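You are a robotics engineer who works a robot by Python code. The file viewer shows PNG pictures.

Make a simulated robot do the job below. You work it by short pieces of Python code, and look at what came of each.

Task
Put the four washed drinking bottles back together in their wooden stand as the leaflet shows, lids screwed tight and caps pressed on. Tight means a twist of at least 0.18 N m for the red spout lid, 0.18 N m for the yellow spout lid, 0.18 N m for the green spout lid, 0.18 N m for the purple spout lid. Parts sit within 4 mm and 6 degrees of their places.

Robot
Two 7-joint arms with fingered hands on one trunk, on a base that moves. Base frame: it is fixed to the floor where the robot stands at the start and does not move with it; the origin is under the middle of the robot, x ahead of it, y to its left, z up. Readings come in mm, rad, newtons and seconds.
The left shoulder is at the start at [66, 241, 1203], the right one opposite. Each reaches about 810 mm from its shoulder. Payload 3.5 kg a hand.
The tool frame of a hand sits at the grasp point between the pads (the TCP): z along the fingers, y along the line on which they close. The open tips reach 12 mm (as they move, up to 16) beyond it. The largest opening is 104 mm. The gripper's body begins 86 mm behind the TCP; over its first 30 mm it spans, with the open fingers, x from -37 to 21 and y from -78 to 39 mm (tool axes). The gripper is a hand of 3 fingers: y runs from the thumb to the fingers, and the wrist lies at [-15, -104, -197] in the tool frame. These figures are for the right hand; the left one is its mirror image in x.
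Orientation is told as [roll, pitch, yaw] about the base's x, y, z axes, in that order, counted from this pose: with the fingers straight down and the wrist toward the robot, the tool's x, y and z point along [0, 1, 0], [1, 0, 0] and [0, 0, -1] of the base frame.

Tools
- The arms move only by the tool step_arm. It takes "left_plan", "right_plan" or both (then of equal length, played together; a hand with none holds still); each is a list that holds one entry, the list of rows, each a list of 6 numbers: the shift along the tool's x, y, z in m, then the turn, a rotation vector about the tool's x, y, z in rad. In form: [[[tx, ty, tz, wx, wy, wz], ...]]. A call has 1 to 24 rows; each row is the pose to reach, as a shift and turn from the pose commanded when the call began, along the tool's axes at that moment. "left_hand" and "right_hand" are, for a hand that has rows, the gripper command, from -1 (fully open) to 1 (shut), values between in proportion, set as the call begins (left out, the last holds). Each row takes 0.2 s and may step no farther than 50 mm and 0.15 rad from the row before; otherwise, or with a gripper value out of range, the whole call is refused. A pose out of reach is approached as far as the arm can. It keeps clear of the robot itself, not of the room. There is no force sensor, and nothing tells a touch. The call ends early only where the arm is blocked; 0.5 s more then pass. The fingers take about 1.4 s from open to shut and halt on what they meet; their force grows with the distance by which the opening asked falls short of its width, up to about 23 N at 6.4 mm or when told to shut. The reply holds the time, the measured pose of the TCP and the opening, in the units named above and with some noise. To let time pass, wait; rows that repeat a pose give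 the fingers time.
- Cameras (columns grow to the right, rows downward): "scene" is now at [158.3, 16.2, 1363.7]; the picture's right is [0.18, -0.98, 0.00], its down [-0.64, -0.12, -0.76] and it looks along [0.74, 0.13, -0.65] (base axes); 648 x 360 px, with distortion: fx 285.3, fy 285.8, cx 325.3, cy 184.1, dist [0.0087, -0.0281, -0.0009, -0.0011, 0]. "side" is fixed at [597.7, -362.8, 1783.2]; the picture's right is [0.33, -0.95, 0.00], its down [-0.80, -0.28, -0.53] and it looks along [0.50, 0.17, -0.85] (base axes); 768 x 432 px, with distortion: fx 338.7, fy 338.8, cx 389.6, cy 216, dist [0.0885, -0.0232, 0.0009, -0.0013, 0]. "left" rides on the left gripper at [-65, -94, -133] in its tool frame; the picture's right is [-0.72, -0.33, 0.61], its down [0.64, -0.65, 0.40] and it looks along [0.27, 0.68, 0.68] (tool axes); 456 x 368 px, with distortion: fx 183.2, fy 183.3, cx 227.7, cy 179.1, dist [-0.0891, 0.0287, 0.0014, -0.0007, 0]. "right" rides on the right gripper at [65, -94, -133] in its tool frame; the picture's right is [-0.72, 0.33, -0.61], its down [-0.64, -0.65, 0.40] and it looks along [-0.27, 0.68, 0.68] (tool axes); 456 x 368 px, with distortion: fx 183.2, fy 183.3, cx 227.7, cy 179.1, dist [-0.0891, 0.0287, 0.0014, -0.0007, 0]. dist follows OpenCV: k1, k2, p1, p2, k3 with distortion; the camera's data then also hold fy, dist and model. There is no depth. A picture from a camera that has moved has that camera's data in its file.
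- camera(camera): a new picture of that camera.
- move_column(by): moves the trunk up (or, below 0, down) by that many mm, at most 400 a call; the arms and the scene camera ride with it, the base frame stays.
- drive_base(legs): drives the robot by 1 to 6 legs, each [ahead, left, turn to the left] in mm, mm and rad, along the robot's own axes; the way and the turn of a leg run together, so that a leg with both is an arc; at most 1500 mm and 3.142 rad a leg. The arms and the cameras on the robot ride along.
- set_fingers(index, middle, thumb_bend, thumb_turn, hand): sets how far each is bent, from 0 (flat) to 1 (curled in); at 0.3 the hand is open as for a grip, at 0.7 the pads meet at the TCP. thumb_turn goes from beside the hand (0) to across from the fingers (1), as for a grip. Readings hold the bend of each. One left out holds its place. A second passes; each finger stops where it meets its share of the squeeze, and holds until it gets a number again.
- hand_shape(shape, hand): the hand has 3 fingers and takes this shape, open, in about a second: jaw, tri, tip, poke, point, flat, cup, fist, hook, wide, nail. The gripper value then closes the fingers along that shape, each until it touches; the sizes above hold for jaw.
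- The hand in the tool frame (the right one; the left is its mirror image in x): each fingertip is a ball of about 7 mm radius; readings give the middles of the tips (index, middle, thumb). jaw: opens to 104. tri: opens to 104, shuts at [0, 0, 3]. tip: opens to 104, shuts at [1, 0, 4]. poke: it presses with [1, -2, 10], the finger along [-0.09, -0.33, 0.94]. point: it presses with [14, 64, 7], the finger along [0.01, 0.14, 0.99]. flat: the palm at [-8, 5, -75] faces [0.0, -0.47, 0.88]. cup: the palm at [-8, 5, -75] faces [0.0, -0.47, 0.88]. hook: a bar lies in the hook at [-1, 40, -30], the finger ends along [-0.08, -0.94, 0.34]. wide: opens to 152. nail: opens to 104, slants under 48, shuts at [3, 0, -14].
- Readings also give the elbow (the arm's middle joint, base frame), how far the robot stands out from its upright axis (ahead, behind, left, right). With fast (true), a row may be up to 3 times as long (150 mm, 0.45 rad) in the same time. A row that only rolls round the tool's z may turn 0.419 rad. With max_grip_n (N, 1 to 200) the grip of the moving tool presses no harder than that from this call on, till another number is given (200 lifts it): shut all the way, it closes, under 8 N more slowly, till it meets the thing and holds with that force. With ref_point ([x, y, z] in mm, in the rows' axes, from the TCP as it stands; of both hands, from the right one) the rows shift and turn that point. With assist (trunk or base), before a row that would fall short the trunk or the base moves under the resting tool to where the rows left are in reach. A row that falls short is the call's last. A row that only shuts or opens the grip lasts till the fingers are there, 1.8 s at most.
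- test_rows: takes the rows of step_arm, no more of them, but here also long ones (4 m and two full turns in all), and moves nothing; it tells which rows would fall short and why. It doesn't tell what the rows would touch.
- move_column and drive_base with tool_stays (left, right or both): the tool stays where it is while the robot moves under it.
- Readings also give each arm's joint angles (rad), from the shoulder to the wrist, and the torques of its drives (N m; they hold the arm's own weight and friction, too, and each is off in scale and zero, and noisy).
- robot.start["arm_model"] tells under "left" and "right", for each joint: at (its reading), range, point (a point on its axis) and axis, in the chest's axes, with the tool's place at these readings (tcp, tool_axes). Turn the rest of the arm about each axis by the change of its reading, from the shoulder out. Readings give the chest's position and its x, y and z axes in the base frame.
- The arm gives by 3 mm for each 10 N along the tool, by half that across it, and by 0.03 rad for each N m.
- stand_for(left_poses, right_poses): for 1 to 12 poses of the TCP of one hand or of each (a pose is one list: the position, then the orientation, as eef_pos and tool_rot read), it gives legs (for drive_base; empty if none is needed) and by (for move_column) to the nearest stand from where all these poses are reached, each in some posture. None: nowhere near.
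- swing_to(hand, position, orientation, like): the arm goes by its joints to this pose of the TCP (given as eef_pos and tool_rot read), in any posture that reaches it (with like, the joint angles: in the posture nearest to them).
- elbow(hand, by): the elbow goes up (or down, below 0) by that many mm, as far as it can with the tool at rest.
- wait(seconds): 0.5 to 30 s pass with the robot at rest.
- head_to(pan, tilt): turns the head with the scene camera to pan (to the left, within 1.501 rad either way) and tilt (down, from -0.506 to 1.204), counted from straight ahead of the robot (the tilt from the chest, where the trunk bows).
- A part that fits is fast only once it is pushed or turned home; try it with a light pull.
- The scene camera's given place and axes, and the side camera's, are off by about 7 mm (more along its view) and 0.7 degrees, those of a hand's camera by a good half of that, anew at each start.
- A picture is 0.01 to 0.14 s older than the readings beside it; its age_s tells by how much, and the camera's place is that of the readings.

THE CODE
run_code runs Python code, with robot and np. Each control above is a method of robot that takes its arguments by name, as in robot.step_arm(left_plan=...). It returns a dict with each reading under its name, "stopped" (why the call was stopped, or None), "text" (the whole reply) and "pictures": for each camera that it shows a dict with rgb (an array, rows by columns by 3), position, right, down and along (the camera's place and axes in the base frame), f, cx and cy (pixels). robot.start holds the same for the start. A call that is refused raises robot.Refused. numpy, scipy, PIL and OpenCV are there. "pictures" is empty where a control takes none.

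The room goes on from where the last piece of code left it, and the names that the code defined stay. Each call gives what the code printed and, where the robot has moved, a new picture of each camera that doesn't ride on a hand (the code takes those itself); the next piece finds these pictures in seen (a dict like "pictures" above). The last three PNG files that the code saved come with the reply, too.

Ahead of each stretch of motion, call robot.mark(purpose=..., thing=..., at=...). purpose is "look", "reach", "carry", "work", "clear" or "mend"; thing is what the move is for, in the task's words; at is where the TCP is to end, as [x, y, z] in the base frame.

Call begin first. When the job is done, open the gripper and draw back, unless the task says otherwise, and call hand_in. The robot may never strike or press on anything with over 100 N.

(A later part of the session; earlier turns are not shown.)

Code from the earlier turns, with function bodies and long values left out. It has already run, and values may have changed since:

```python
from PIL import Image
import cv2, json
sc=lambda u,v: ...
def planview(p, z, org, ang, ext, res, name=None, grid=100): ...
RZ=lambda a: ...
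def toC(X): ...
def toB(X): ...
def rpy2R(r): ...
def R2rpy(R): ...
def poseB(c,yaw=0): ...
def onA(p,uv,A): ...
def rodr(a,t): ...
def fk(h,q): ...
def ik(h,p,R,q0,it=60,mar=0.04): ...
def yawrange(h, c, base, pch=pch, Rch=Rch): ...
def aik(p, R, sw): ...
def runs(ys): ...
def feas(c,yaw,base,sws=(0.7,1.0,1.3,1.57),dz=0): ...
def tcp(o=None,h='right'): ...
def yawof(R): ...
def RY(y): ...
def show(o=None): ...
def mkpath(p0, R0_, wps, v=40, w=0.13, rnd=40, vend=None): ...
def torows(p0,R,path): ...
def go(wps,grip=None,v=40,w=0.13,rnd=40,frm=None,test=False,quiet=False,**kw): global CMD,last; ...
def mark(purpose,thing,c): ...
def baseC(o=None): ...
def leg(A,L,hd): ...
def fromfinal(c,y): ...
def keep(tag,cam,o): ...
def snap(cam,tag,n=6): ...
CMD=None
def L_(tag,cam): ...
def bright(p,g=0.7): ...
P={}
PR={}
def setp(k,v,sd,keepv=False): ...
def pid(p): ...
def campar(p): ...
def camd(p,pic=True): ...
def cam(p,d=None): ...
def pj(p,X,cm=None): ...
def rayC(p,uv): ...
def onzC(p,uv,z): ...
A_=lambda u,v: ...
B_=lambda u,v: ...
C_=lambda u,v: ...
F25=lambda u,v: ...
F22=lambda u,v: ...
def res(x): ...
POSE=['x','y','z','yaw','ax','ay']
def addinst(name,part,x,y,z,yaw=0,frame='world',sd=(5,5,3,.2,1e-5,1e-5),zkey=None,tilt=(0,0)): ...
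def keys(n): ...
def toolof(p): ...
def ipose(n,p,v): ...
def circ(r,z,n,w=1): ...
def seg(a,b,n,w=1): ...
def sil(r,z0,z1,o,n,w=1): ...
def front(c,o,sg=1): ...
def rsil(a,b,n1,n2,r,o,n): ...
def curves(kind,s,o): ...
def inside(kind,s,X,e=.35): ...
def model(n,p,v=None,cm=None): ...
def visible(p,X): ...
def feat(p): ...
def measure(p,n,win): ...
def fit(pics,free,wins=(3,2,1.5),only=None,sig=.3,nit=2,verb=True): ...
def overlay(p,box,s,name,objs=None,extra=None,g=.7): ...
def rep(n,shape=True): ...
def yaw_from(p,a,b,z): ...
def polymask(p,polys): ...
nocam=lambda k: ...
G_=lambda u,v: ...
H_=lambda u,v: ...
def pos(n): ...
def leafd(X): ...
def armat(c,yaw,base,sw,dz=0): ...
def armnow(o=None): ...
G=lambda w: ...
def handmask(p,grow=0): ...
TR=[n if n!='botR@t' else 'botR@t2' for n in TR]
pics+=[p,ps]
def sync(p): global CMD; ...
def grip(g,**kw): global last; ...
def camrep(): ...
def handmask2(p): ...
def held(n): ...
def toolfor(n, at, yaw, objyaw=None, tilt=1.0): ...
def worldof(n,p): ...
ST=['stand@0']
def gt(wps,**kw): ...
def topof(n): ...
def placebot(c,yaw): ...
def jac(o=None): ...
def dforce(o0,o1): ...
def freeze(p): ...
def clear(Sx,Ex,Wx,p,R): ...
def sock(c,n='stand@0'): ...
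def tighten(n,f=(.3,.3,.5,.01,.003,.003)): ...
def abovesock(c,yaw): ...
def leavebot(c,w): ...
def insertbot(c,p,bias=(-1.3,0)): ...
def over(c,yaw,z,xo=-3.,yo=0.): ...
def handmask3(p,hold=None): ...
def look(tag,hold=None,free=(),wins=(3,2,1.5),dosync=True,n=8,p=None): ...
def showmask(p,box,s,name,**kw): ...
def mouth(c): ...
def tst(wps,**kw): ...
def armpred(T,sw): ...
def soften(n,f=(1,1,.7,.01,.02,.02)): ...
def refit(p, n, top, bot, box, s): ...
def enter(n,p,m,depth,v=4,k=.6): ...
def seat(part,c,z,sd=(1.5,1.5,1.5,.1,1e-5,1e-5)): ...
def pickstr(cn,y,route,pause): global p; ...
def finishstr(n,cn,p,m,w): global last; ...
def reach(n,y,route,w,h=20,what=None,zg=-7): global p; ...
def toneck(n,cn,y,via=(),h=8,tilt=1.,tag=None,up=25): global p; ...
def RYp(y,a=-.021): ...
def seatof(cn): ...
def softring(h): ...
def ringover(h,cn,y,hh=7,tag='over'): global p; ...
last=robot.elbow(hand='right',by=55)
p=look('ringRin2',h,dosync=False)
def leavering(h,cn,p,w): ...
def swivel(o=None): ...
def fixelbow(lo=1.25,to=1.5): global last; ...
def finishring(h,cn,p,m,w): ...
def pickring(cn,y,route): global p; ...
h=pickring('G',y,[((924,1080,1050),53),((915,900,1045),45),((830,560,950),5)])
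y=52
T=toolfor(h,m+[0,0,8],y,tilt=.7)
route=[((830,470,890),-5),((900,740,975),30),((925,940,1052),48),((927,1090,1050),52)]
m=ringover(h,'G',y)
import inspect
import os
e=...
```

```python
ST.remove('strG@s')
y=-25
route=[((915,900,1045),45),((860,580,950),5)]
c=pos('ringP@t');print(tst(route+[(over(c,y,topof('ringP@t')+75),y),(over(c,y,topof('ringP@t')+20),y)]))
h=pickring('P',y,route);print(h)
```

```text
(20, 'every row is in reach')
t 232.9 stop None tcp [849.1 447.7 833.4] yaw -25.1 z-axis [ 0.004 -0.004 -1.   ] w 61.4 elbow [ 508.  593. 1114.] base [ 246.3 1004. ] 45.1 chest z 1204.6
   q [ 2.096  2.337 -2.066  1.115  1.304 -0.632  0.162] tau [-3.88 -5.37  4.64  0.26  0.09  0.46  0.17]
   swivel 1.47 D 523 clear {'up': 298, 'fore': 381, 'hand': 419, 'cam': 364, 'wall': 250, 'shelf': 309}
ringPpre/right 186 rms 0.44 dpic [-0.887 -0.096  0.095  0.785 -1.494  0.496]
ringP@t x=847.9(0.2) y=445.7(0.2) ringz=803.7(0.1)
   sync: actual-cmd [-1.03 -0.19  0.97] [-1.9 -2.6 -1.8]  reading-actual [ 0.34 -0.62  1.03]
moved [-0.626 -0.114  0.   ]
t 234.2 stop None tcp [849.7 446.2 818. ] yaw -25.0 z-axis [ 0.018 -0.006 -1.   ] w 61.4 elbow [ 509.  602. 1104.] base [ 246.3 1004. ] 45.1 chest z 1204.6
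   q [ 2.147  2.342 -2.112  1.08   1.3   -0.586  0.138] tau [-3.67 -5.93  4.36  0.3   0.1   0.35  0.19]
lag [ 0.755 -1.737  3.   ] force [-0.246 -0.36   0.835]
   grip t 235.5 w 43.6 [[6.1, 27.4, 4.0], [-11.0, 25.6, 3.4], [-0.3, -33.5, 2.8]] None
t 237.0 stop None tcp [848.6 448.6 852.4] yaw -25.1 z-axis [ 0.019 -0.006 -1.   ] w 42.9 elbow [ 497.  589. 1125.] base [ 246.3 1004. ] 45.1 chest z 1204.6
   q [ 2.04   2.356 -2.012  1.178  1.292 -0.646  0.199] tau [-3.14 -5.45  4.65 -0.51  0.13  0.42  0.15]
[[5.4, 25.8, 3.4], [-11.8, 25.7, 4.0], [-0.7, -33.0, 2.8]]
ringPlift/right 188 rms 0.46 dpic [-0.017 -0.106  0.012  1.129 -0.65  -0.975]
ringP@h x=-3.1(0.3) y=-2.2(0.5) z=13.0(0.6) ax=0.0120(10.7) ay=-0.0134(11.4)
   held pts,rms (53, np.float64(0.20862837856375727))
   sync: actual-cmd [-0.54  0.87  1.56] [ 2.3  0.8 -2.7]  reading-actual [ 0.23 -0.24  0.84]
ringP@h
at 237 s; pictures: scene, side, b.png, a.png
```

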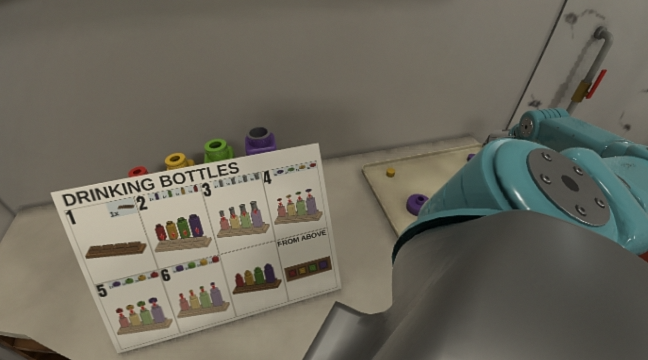

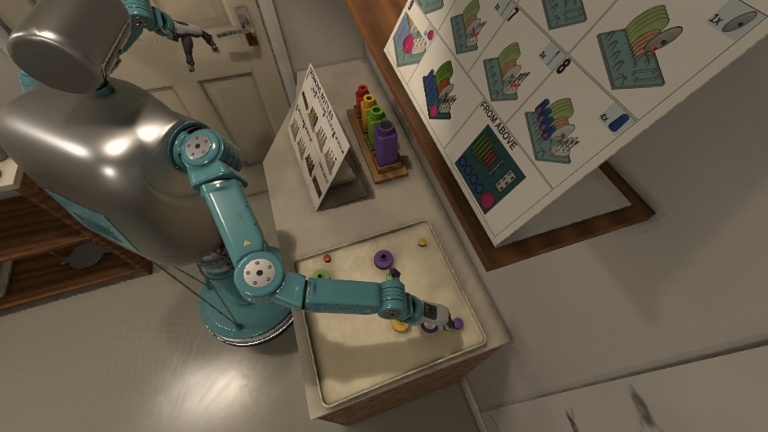

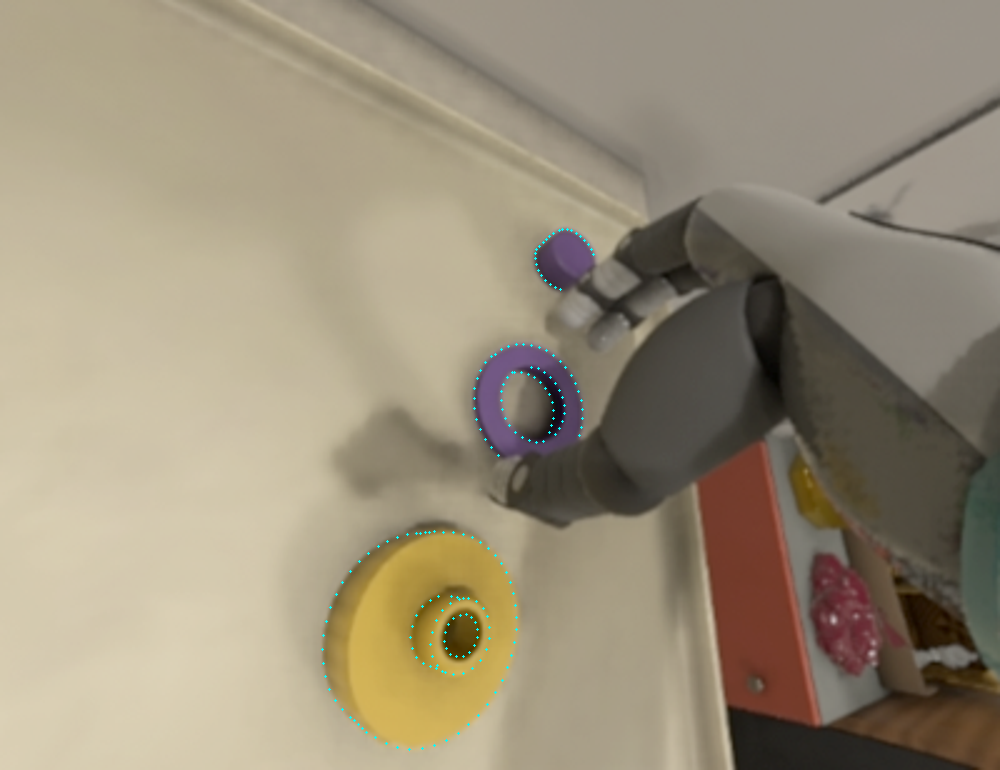

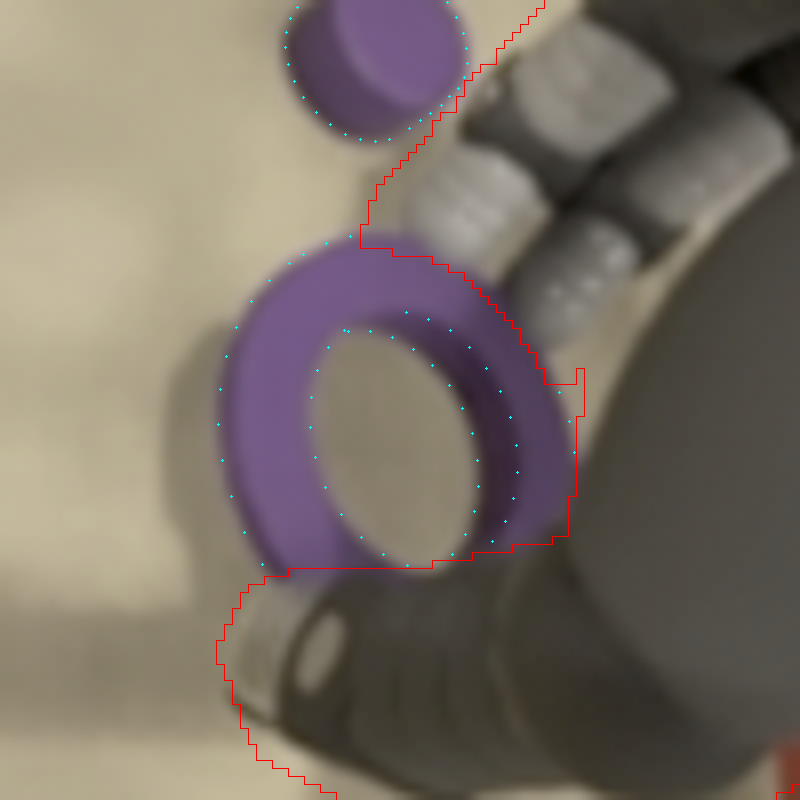

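```python
y=52; m=seatof('P'); T=toolfor(h,m+[0,0,8],y,tilt=.7)
W=[((870,500,890),-5),((900,740,975),30),((925,940,1055),48),(T[0]+[0,-10,22],T[1]),T]
print(tst(W))
gt(W[:3]+[W[3]],v=44,rnd=35)
gt([T],v=15,rnd=5)
m=ringover(h,'P',y)
```

```text
(18, 'every row is in reach')
t 241.1 stop None tcp [ 926.1 1040.2 1052.5] yaw 52.3 z-axis [ 0.006 -0.006 -1.   ] w 42.9 elbow [ 716.  719. 1217.] base [ 246.3 1004. ] 45.1 chest z 1206.9
   q [ 1.899  1.442 -1.648  1.726  1.494 -1.051  0.185] tau [ 6.04 -2.03  5.38 -0.59  0.05  0.41  0.19]
   swivel 1.43 D 421 clear {'up': 219, 'fore': 154, 'hand': 125, 'cam': 106, 'wall': 122, 'shelf': 88}
t 242.2 stop None tcp [ 925.4 1049.4 1031. ] yaw 52.3 z-axis [ 0.006 -0.006 -1.   ] w 42.9 elbow [ 722.  728. 1214.] base [ 246.3 1004. ] 45.1 chest z 1206.8
   q [ 1.85   1.422 -1.667  1.731  1.461 -0.986  0.22 ] tau [ 6.26 -2.23  5.31 -0.66  0.05  0.42  0.16]
   swivel 1.48 D 420 clear {'up': 214, 'fore': 136, 'hand': 116, 'cam': 86, 'wall': 123, 'shelf': 110}
ringPover/right 971 rms 0.57 dpic [-0.292  0.357  1.223 -0.827 -0.352  0.338]
   poor fit: {'botY@s': 0.61, 'botG@s': 0.62, 'botP@s': 0.96, 'strP@s': 0.73}
ringP@h x=-3.3(0.3) y=-2.0(0.4) z=12.7(0.5) yaw=-0.0000(10.0) ax=0.0124(12.1) ay=-0.0283(12.2)
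   held pts,rms (50, np.float64(0.4259210085272289))
   sync: actual-cmd [ 0.17 -0.16 -3.28] [-4.7  6.   4.1]  reading-actual [-1.25 -0.73  1.46]
offset [ 0.371 -0.191  4.945] [ 0.023 -0.004  1.   ]
at 242 s; pictures: scene, side, a.png
```

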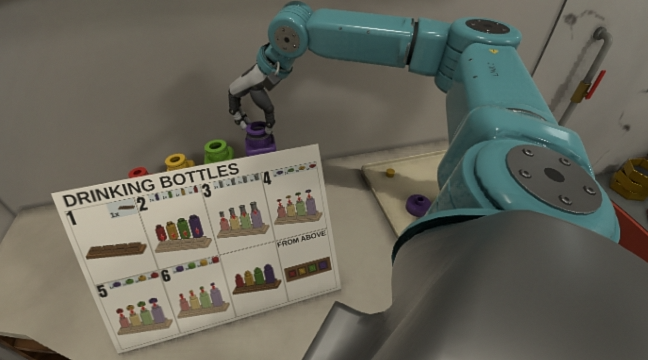

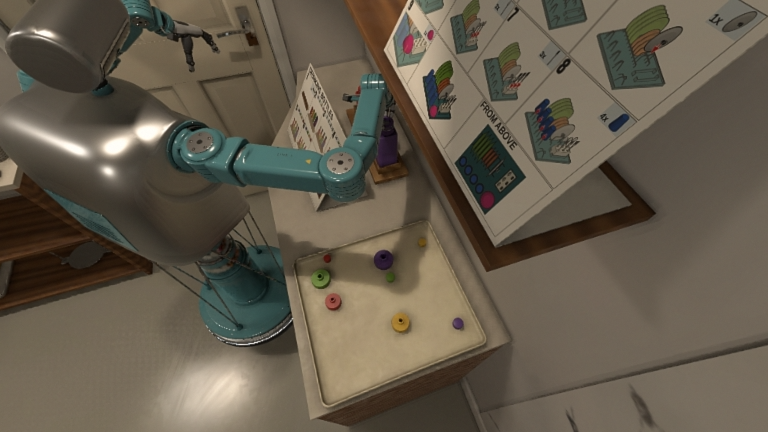

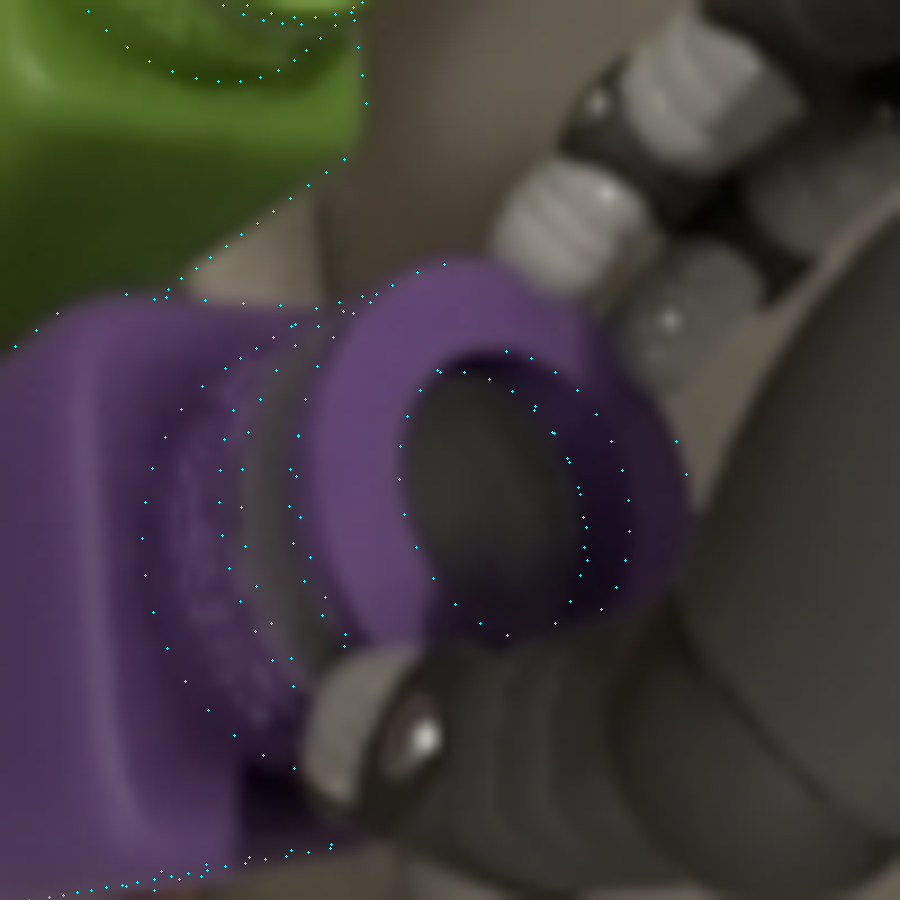

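```python
overlay(p,(60,90,280,300),4.5,'a.png',g=.7)
print({k:(round(float(P[k]),4),PR.get(k)) for k in P if k.startswith(('botP@s','strP@s','strP.'))})
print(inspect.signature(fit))
```

```text
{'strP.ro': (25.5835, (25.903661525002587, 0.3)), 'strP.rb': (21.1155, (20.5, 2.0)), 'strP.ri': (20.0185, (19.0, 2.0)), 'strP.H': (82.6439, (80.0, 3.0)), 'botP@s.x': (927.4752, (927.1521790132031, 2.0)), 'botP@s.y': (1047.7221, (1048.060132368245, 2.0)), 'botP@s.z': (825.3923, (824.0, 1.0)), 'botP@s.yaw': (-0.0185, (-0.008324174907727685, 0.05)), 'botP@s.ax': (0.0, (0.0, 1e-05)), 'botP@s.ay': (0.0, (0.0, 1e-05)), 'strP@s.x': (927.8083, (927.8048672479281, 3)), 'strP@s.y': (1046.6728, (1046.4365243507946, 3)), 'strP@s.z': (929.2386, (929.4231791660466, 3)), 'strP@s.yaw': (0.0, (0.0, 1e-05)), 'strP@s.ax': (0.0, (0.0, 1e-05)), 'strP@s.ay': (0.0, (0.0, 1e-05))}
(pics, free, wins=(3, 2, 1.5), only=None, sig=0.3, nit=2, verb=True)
at 242 s; pictures: a.png
```

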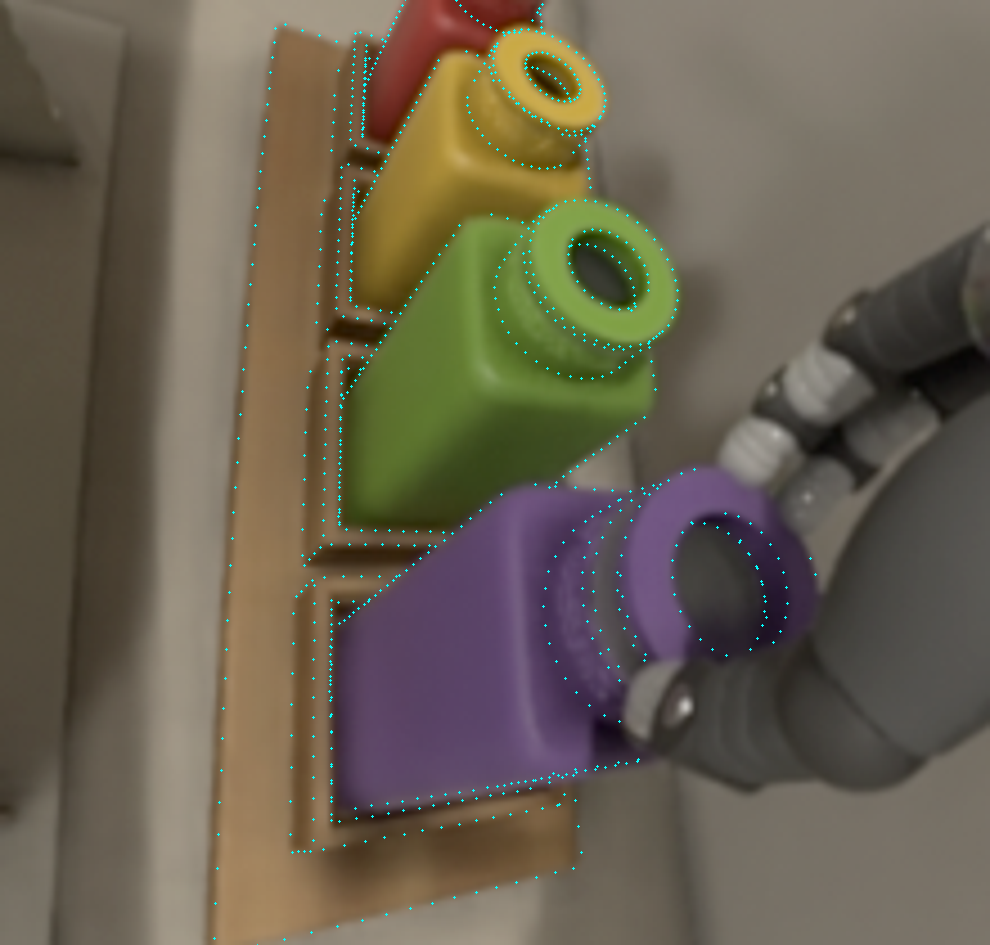

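```python
finishring(h,'P',p,m,64)
```

```text
t 243.4 stop None tcp [ 925.3 1049.8 1023.2] yaw 52.3 z-axis [ 0.007 -0.004 -1.   ] w 42.9 elbow [ 718.  724. 1213.] base [ 246.3 1004. ] 45.1 chest z 1206.9
   q [ 1.834  1.424 -1.674  1.737  1.449 -0.963  0.229] tau [ 5.96 -1.56  5.03 -0.85  0.13  0.3   0.16]
lag [-0.99  -0.577  2.104] force [0.47  0.584 0.159] [[5.4, 25.8, 3.4], [-11.8, 25.7, 4.0], [-0.7, -33.0, 2.8]]
ringPin/right 931 rms 0.58 dpic [-1.196  0.119  1.812 -1.774 -2.871  0.349]
   poor fit: {'botR@s': 0.61, 'botG@s': 0.68, 'botP@s': 1.06}
ringP@h x=-3.6(0.3) y=-1.8(0.4) z=12.6(0.5) yaw=0.0000(10.0) ax=0.0142(13.1) ay=-0.0272(13.8)
   held pts,rms (38, np.float64(0.42199712694082414))
offset [-0.005  0.578 -2.447] [ 0.023 -0.002  1.   ] slip [-0.231  0.252 -0.15 ]
t 244.1 stop None tcp [ 923.9 1051.9 1022. ] yaw 52.3 z-axis [ 0.009 -0.005 -1.   ] w 42.9 elbow [ 723.  726. 1212.] base [ 246.3 1004. ] 45.1 chest z 1206.9
   q [ 1.831  1.424 -1.674  1.735  1.449 -0.962  0.229] tau [ 5.11 -2.11  4.15 -0.83  0.11  0.22  0.15]
lag [-2.181  1.197  3.757] force [-0.131 -0.357  2.775]
ringPin2/right 915 rms 0.56 dpic [ 0.408 -0.707  1.069 -0.688 -0.613 -0.705]
   poor fit: {'botP@s': 1.04, 'strP@s': 0.86}
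ringP@h x=-4.0(0.3) y=-1.5(0.4) z=12.4(0.5) yaw=-0.0000(10.0) ax=0.0204(13.4) ay=-0.0324(14.3)
   held pts,rms (37, np.float64(0.4940712705245803))
offset [ 0.328  0.564 -3.718] [ 0.03  -0.001  1.   ] slip [-0.635  0.546 -0.317]
to axis [-0.661  0.485]
   grip t 245.5 w 62.3 [[5.6, 39.2, 4.1], [-10.3, 39.9, 4.0], [-1.3, -41.0, 3.6]] None
t 246.8 stop None tcp [ 921.1 1005.7 1074.8] yaw 55.1 z-axis [ 0.008  0.001 -1.   ] w 62.6 elbow [ 699.  696. 1211.] base [ 246.3 1004. ] 45.1 chest z 1206.8
   q [ 1.904  1.534 -1.567  1.742  1.583 -1.126  0.044] tau [ 5.6  -3.06  5.41 -0.85  0.28  0.28  0.1 ]
   swivel 1.35 D 418 clear {'up': 234, 'fore': 177, 'hand': 133, 'cam': 126, 'wall': 124, 'shelf': 67}
ringPout/right 973 rms 0.50 dpic [-0.86   0.139  1.92  -0.45   0.825  1.97 ]
   poor fit: {'botY@s': 0.63, 'botG@s': 0.65, 'strP@s': 0.82}
ringP@s x=928.3(0.5) y=1048.2(0.4) z=1006.5(0.7) ax=-0.0135(11.8) ay=0.0806(11.4)
   sync: actual-cmd [-1.66 -0.6  -0.57] [ 4.2 -7.3 -1.1]  reading-actual [-0.28  0.61  2.13]
[0.832 0.468 5.242]
at 247 s; pictures: scene, side, c.png, a.png, b.png
```

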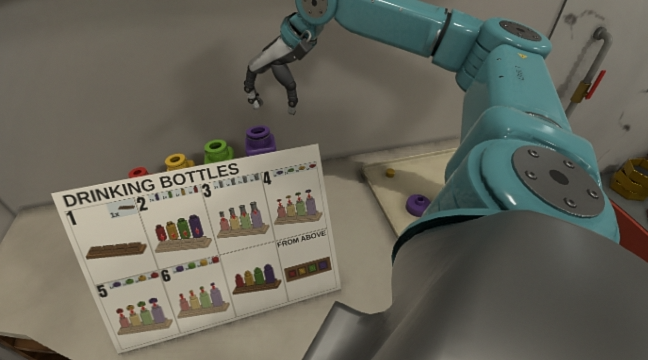

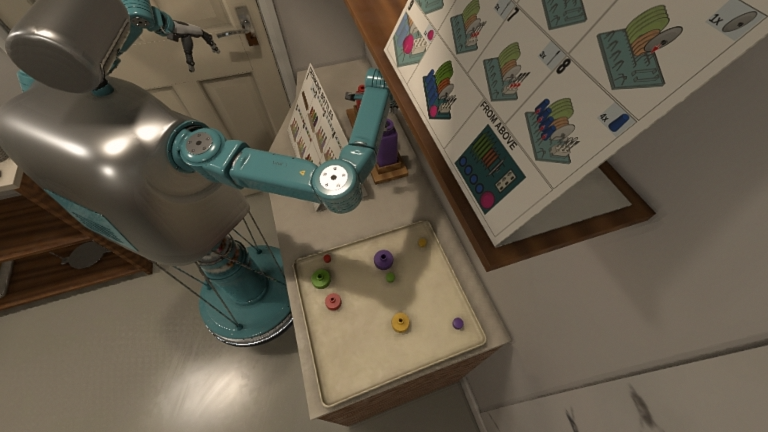

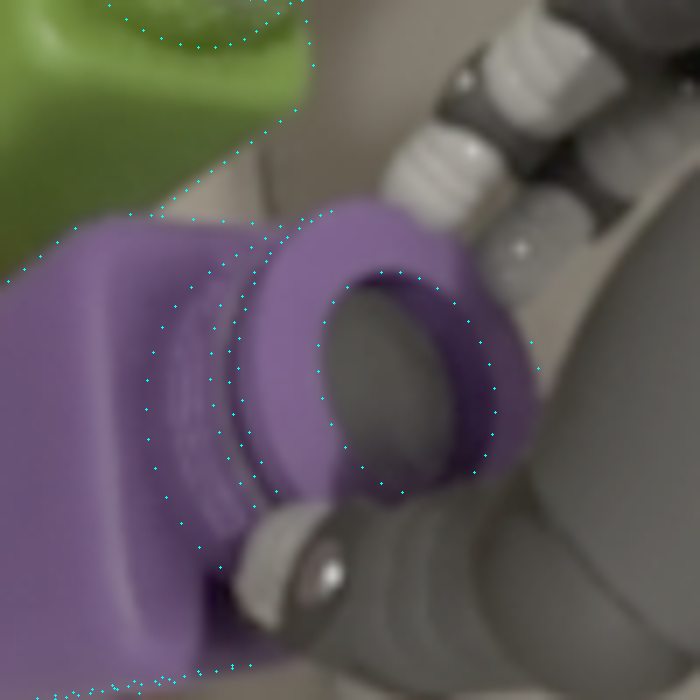

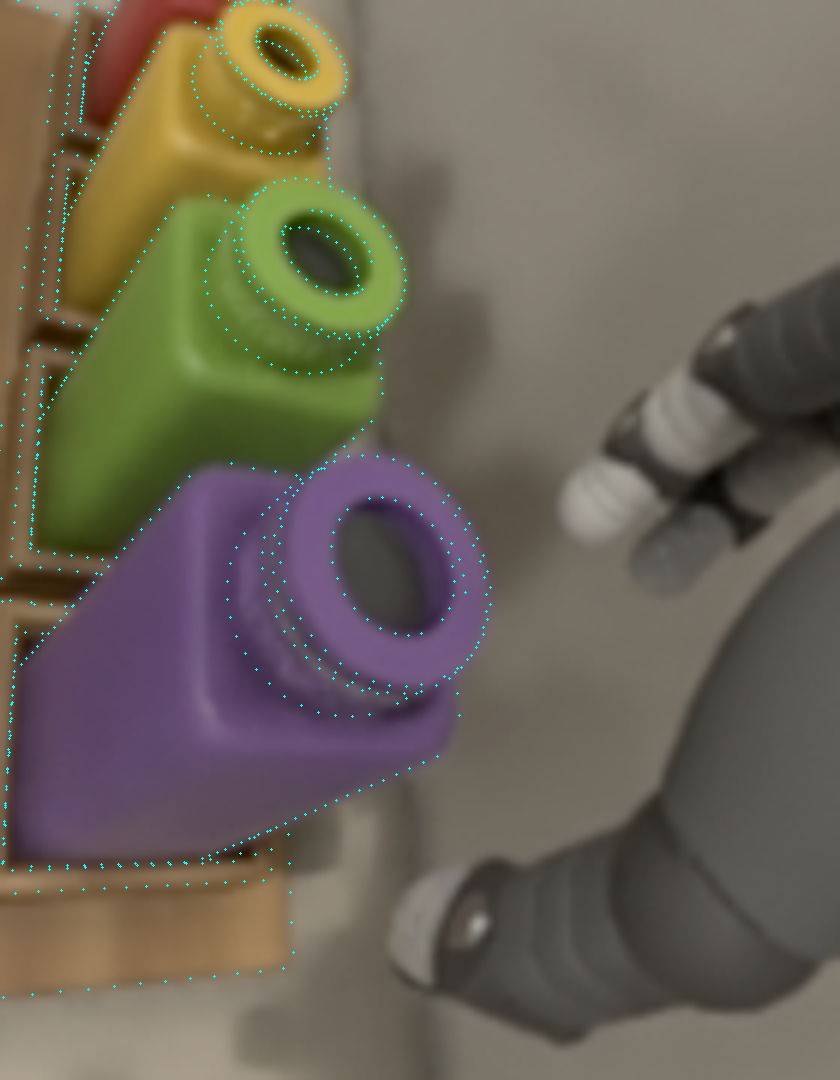

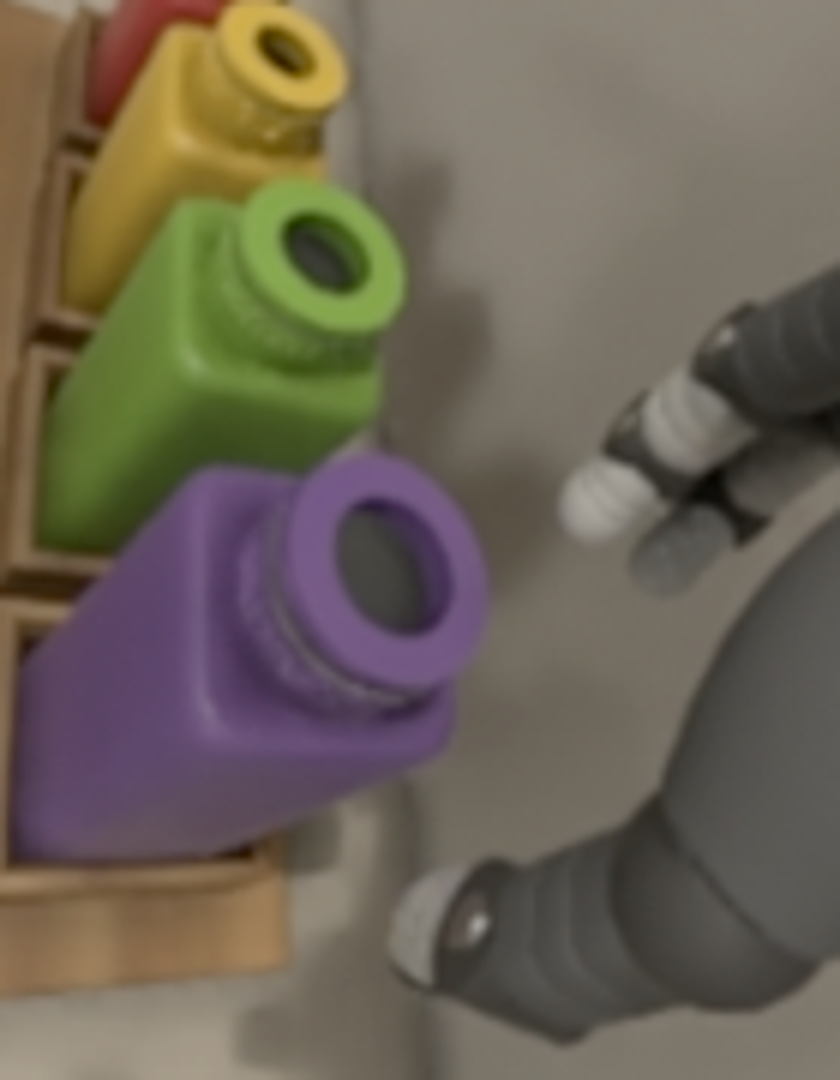

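```python
q=snap('right','ringPchk',30);qs=snap('scene','ringPchk',30)
from PIL import Image
def zoom(p,box,s,g=.7):
    a=p['rgb'][box[1]:box[3],box[0]:box[2]].astype(float)/255
    a=a**g;return cv2.resize((a*255).astype('u1'),None,fx=s,fy=s,interpolation=cv2.INTER_LANCZOS4)
Image.fromarray(zoom(q,(155,120,225,230),10,.6)).save('a.png')
Image.fromarray(zoom(qs,(155,115,290,175),9,.6)).save('b.png')
g=[x for x in pics if x['tag']=='ringGout'][0]
Image.fromarray(zoom(g,(155,120,225,230),10,.6)).save('c.png')
for c in 'RYGP': print(c,[round(float(P['ring%s@s.%s'%(c,k)]),3) for k in POSE],pos('ring%s@s'%c)+[0,0,7.7]-mouth(c), seatof(c)-mouth(c))
print({k:round(float(v),2) for k,v in P.items() if k.startswith('str') and '@' not in k and '/' not in k})
```

```text
R [931.592, 1320.099, 945.278, 0.0, -0.024, 0.025] [ 1.044 -0.625  3.936] [ 1.021 -1.096  1.74 ]
Y [929.638, 1234.392, 965.605, 0.0, -0.013, 0.008] [0.227 0.248 4.291] [-1.376 -0.414  1.719]
G [928.941, 1143.153, 986.107, 0.0, -0.005, 0.007] [ 0.136 -0.661  4.951] [0.753 0.577 2.355]
P [928.308, 1048.19, 1006.47, 0.0, -0.013, 0.081] [0.832 0.468 5.242] [ 0.333 -1.049  2.954]
{'strR.ro': 18.12, 'strR.rb': 13.85, 'strR.ri': 12.41, 'strR.H': 40.28, 'strY.ro': 20.55, 'strY.rb': 16.43, 'strY.ri': 14.95, 'strY.H': 54.92, 'strG.ro': 23.11, 'strG.rb': 18.89, 'strG.ri': 17.41, 'strG.H': 68.53, 'strP.ro': 25.58, 'strP.rb': 21.12, 'strP.ri': 20.02, 'strP.H': 82.64}
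at 247 s; pictures: a.png, b.png, c.png
```

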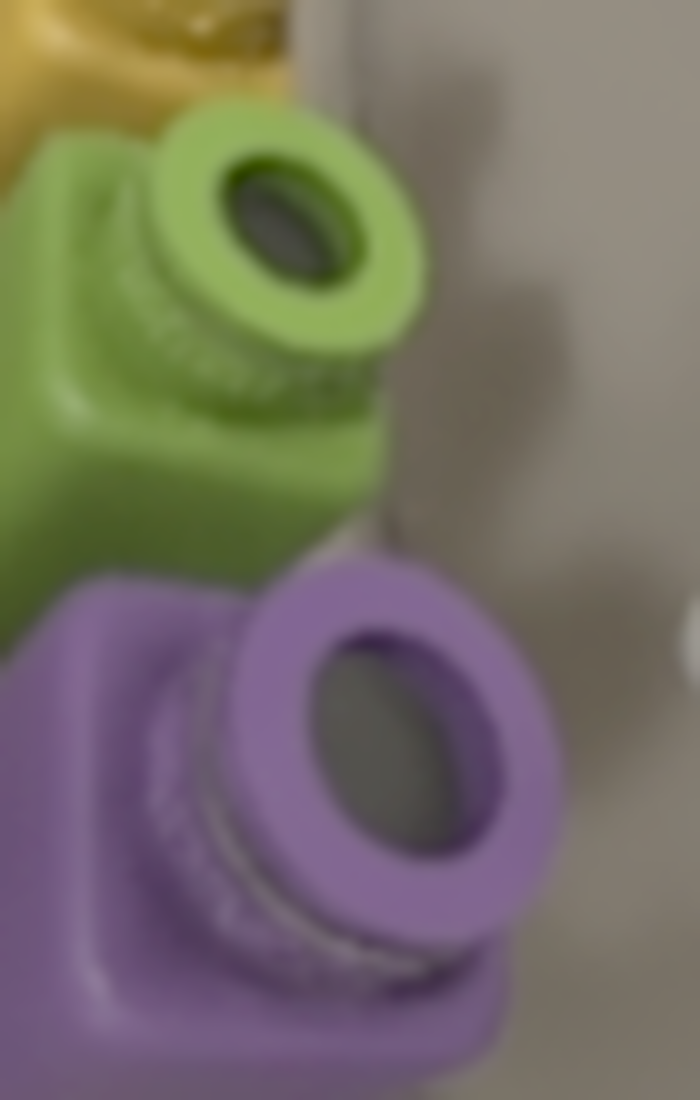

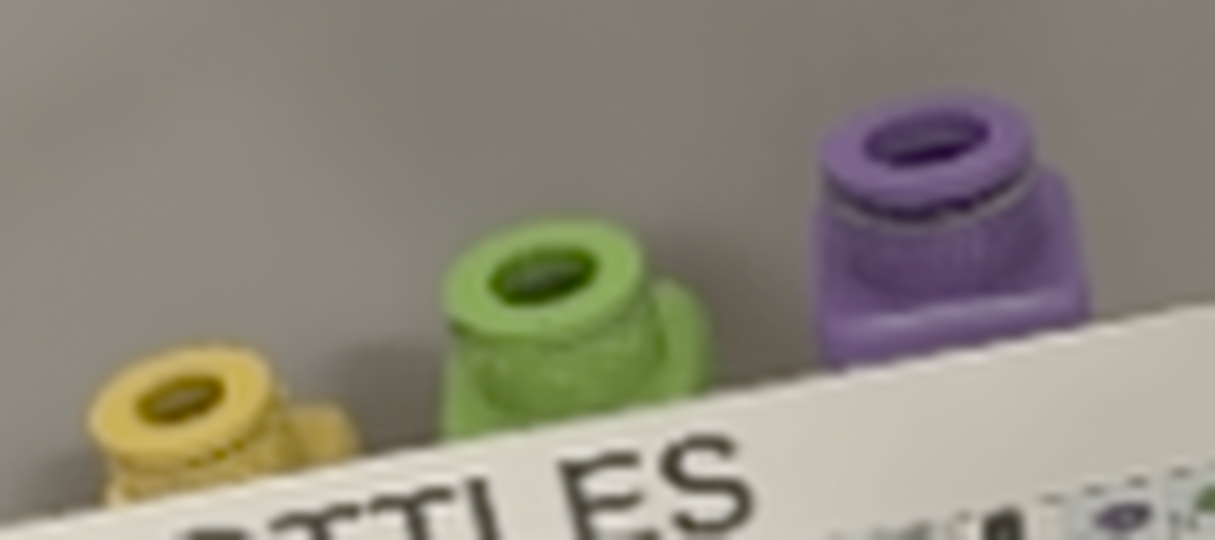

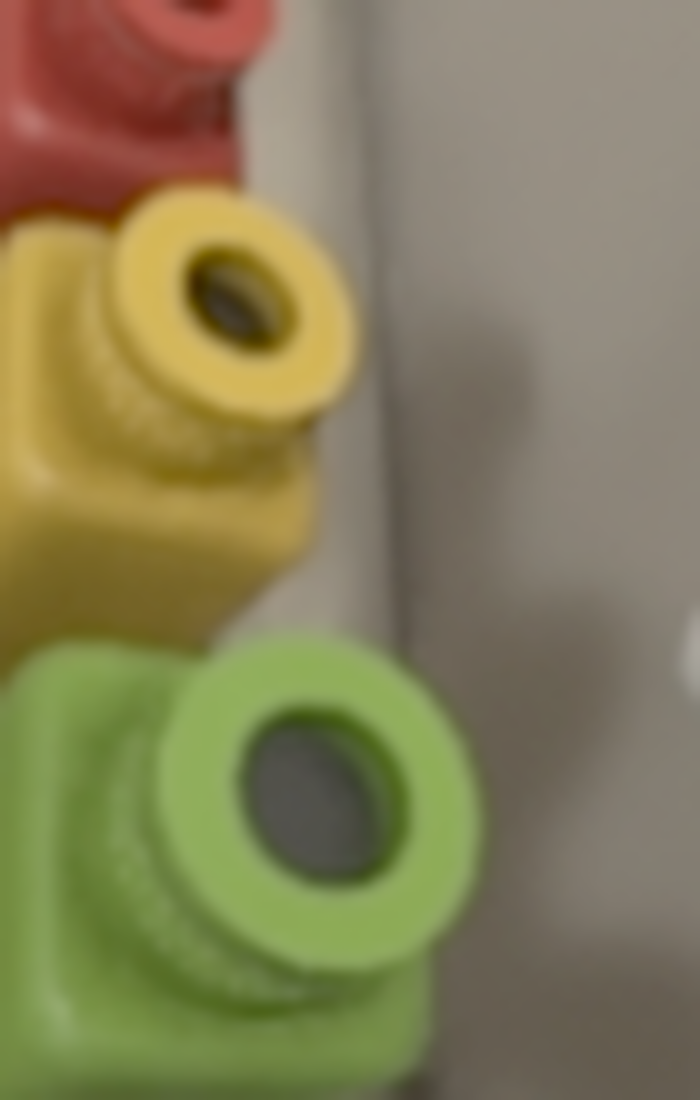

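```python
ST.remove('strP@s') if 'strP@s' in ST else None
q['objs']=[n for n in ST];q['mask']=handmask3(q)
qs['objs']=['botY@s','botG@s','botP@s','ringY@s','ringG@s','ringP@s','ringR@s']
mk=np.ones(qs['rgb'].shape[:2],'u1');cv2.fillPoly(mk,[np.array([(110,178),(300,143),(300,110),(110,110)],'i4')],0);qs['mask']=mk.astype(bool)
for k,s in zip(POSE,(3,3,3,.01,.15,.15)):PR['ringP@s.'+k]=(dict(x=927.5,y=1047.7,z=1006.5,yaw=0,ax=0,ay=0)[k],s)
fr=(pid(q)+'.',pid(qs)+'.')
st=fit([q,qs],lambda k:k.startswith(fr),wins=(4,3,2))
st=fit([q,qs],lambda k:k.startswith(fr+('ringP@s.',)),wins=(2,1.5,1.5));rep('ringP@s',False);print({k:(v[0],round(float(v[1]),2)) for k,v in st.items()})
overlay(qs,(155,115,290,175),9,'a.png',g=.6);overlay(q,(155,120,225,230),10,'b.png',g=.6)
t,R=worldof('ringP@s',q);print(t-mouth('P'),R[:,2],t+7.7*R[:,2]-mouth('P'),cam(q)[0],cam(qs)[0])
```

```text
ringPchk/right 981 rms 0.57 dpic [-1.065  0.181  1.98  -0.403  1.298  1.953]
ringPchk/scene 385 rms 0.58 dpic [-0.252  0.6    0.073 -2.496 -1.451 -0.818]
ringPchk/right 955 rms 0.48 dpic [-0.923  0.224  1.76  -0.374  1.108  2.074]
ringPchk/scene 379 rms 0.47 dpic [-0.165  0.365 -0.105 -1.693 -1.248 -2.365]
ringP@s x=926.5(0.3) y=1047.0(0.2) z=1009.0(0.4) yaw=0.0000(10.0) ax=-0.0030(9.8) ay=0.1316(8.2)
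{('ringPchk/right', 'stand@0'): (325, 0.38), ('ringPchk/right', 'botR@s'): (71, 0.55), ('ringPchk/right', 'botY@s'): (69, 0.61), ('ringPchk/right', 'botG@s'): (84, 0.65), ('ringPchk/right', 'botP@s'): (122, 0.52), ('ringPchk/right', 'ringR@s'): (59, 0.5), ('ringPchk/right', 'ringY@s'): (73, 0.5), ('ringPchk/right', 'ringG@s'): (75, 0.42), ('ringPchk/right', 'ringP@s'): (77, 0.45), ('ringPchk/scene', 'botY@s'): (31, 0.64), ('ringPchk/scene', 'botG@s'): (45, 0.5), ('ringPchk/scene', 'botP@s'): (68, 0.58), ('ringPchk/scene', 'ringY@s'): (65, 0.5), ('ringPchk/scene', 'ringG@s'): (68, 0.39), ('ringPchk/scene', 'ringP@s'): (63, 0.41), ('ringPchk/scene', 'ringR@s'): (39, 0.17)}
[-1.016 -0.733  0.043] [0.131 0.003 0.991] [-0.006 -0.71   7.676] [ 813.522  964.279 1202.646] [ 369.555 1032.836 1363.702]
at 247 s; pictures: a.png, b.png
```

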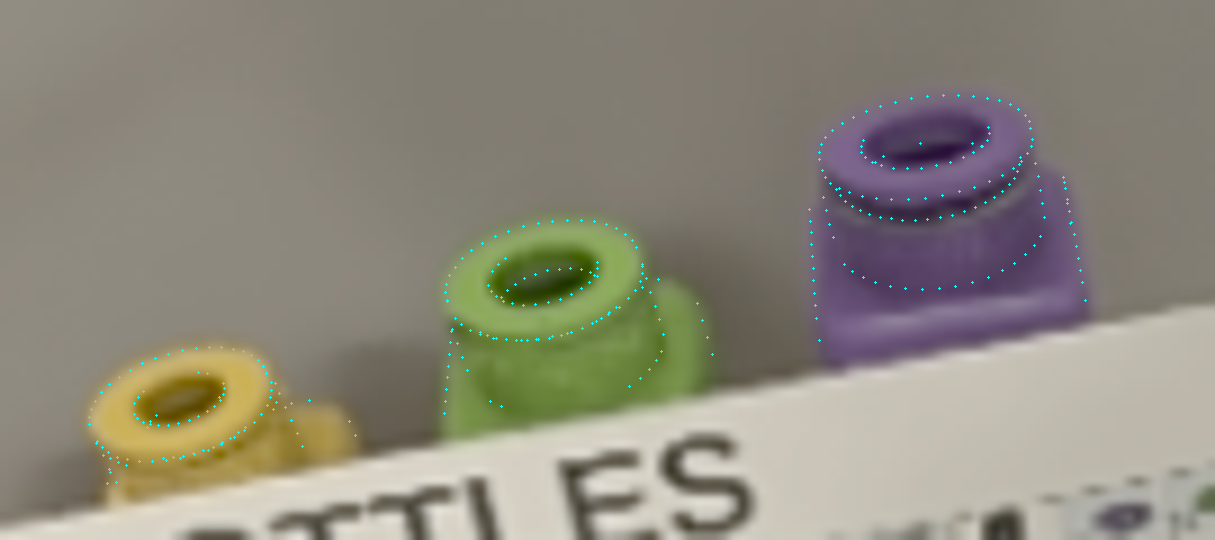

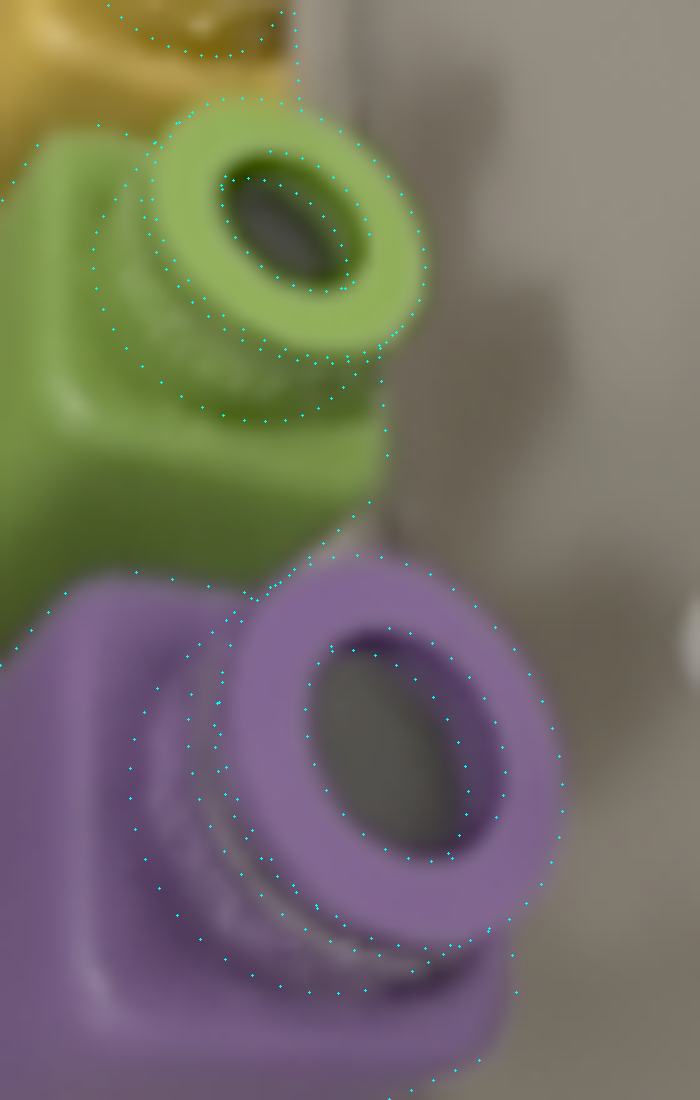

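```python
y=48;th=np.array(last['right_fingertips'][2]);c=np.array([927.5,1047.0,1021.])
def thumbat(d,dz=0): return c+[-d,0,dz]-RY(y)@th
mark('mend','purple ring',thumbat(27.5))
gt([(thumbat(39,22),y),(thumbat(37,1),y)],v=25,rnd=12)
p=look('ringPm1',free=[]);overlay(p,(140,130,280,280),6,'a.png',g=.6)
print('thumb',CMD[0]+CMD[1]@np.array(last['right_fingertips'][2])-c)
```

```text
t 248.4 stop None tcp [ 916.8 1079.4 1026.4] yaw 48.0 z-axis [-0.003 -0.    -1.   ] w 62.6 elbow [ 732.  743. 1211.] base [ 246.3 1004. ] 45.1 chest z 1206.8
   q [ 1.791  1.358 -1.614  1.765  1.351 -1.014  0.426] tau [ 6.63 -0.52  5.41 -0.62 -0.01  0.42  0.14]
   swivel 1.49 D 413 clear {'up': 200, 'fore': 125, 'hand': 106, 'cam': 79, 'wall': 138, 'shelf': 113}
ringPm1/right 957 rms 0.48 dpic [-0.773  0.118  2.398 -0.332 -2.713 -0.485]
   sync: actual-cmd [0.3  0.25 0.01] [ 0.2  6.8 -0. ]  reading-actual [-0.44  0.78  0.79]
thumb [-36.73    0.252   1.178]
at 248 s; pictures: scene, side, a.png
```

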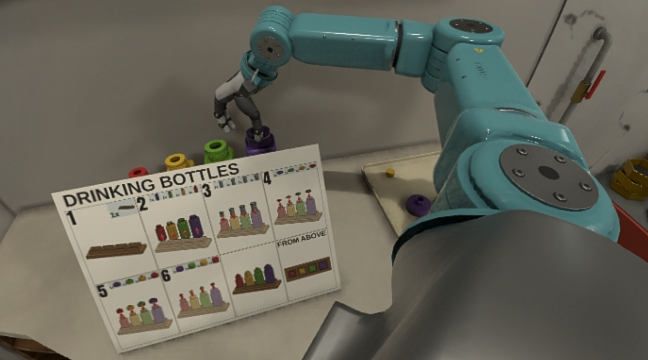

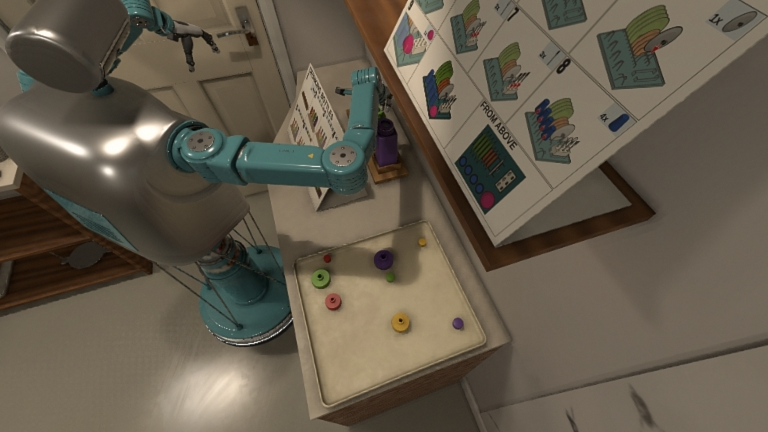

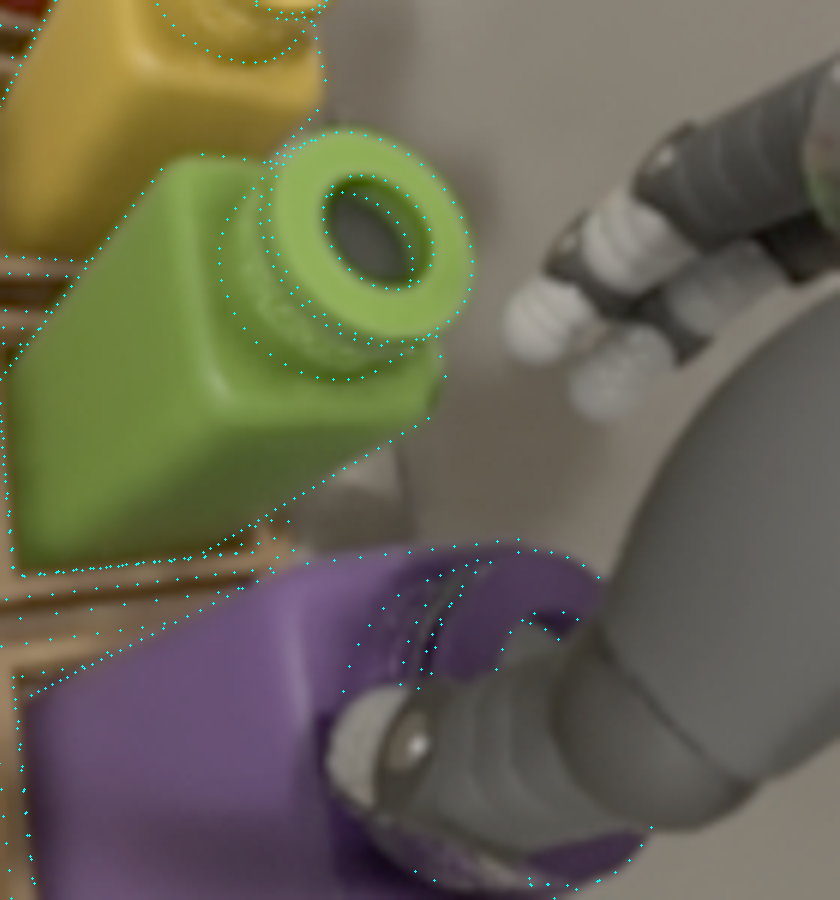

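```python
o0=last
go([(CMD[0]+[7.5,0,-.7],CMD[1])],v=3);print('force',dforce(o0,last))
p=look('ringPm2',dosync=True);Image.fromarray(zoom(p,(170,205,265,285),9,.5)).save('a.png')
print('thumb',CMD[0]+CMD[1]@np.array(last['right_fingertips'][2])-c)
qs=snap('scene','ringPm2',16);Image.fromarray(zoom(qs,(195,110,290,170),10,.6)).save('b.png')
```

```text
t 249.7 stop None tcp [ 924.7 1077.7 1026.4] yaw 48.0 z-axis [-0.004  0.001 -1.   ] w 62.6 elbow [ 733.  745. 1213.] base [ 246.3 1004. ] 45.1 chest z 1206.8
   q [ 1.785  1.347 -1.611  1.728  1.367 -1.005  0.394] tau [ 6.91 -0.65  5.8  -1.28  0.18  0.4   0.07]
force [ 0.749  0.576 -1.06 ]
ringPm2/right 983 rms 0.49 dpic [ 0.396  0.094  1.365 -1.584 -1.808 -0.35 ]
   poor fit: {'botR@s': 0.61, 'ringP@s': 0.65}
   sync: actual-cmd [ 0.09 -0.67  0.44] [ 1.2 -0.8  0.3]  reading-actual [-0.15 -0.17  1.05]
thumb [-29.122  -0.425   0.865]
at 250 s; pictures: scene, side, a.png, b.png
```

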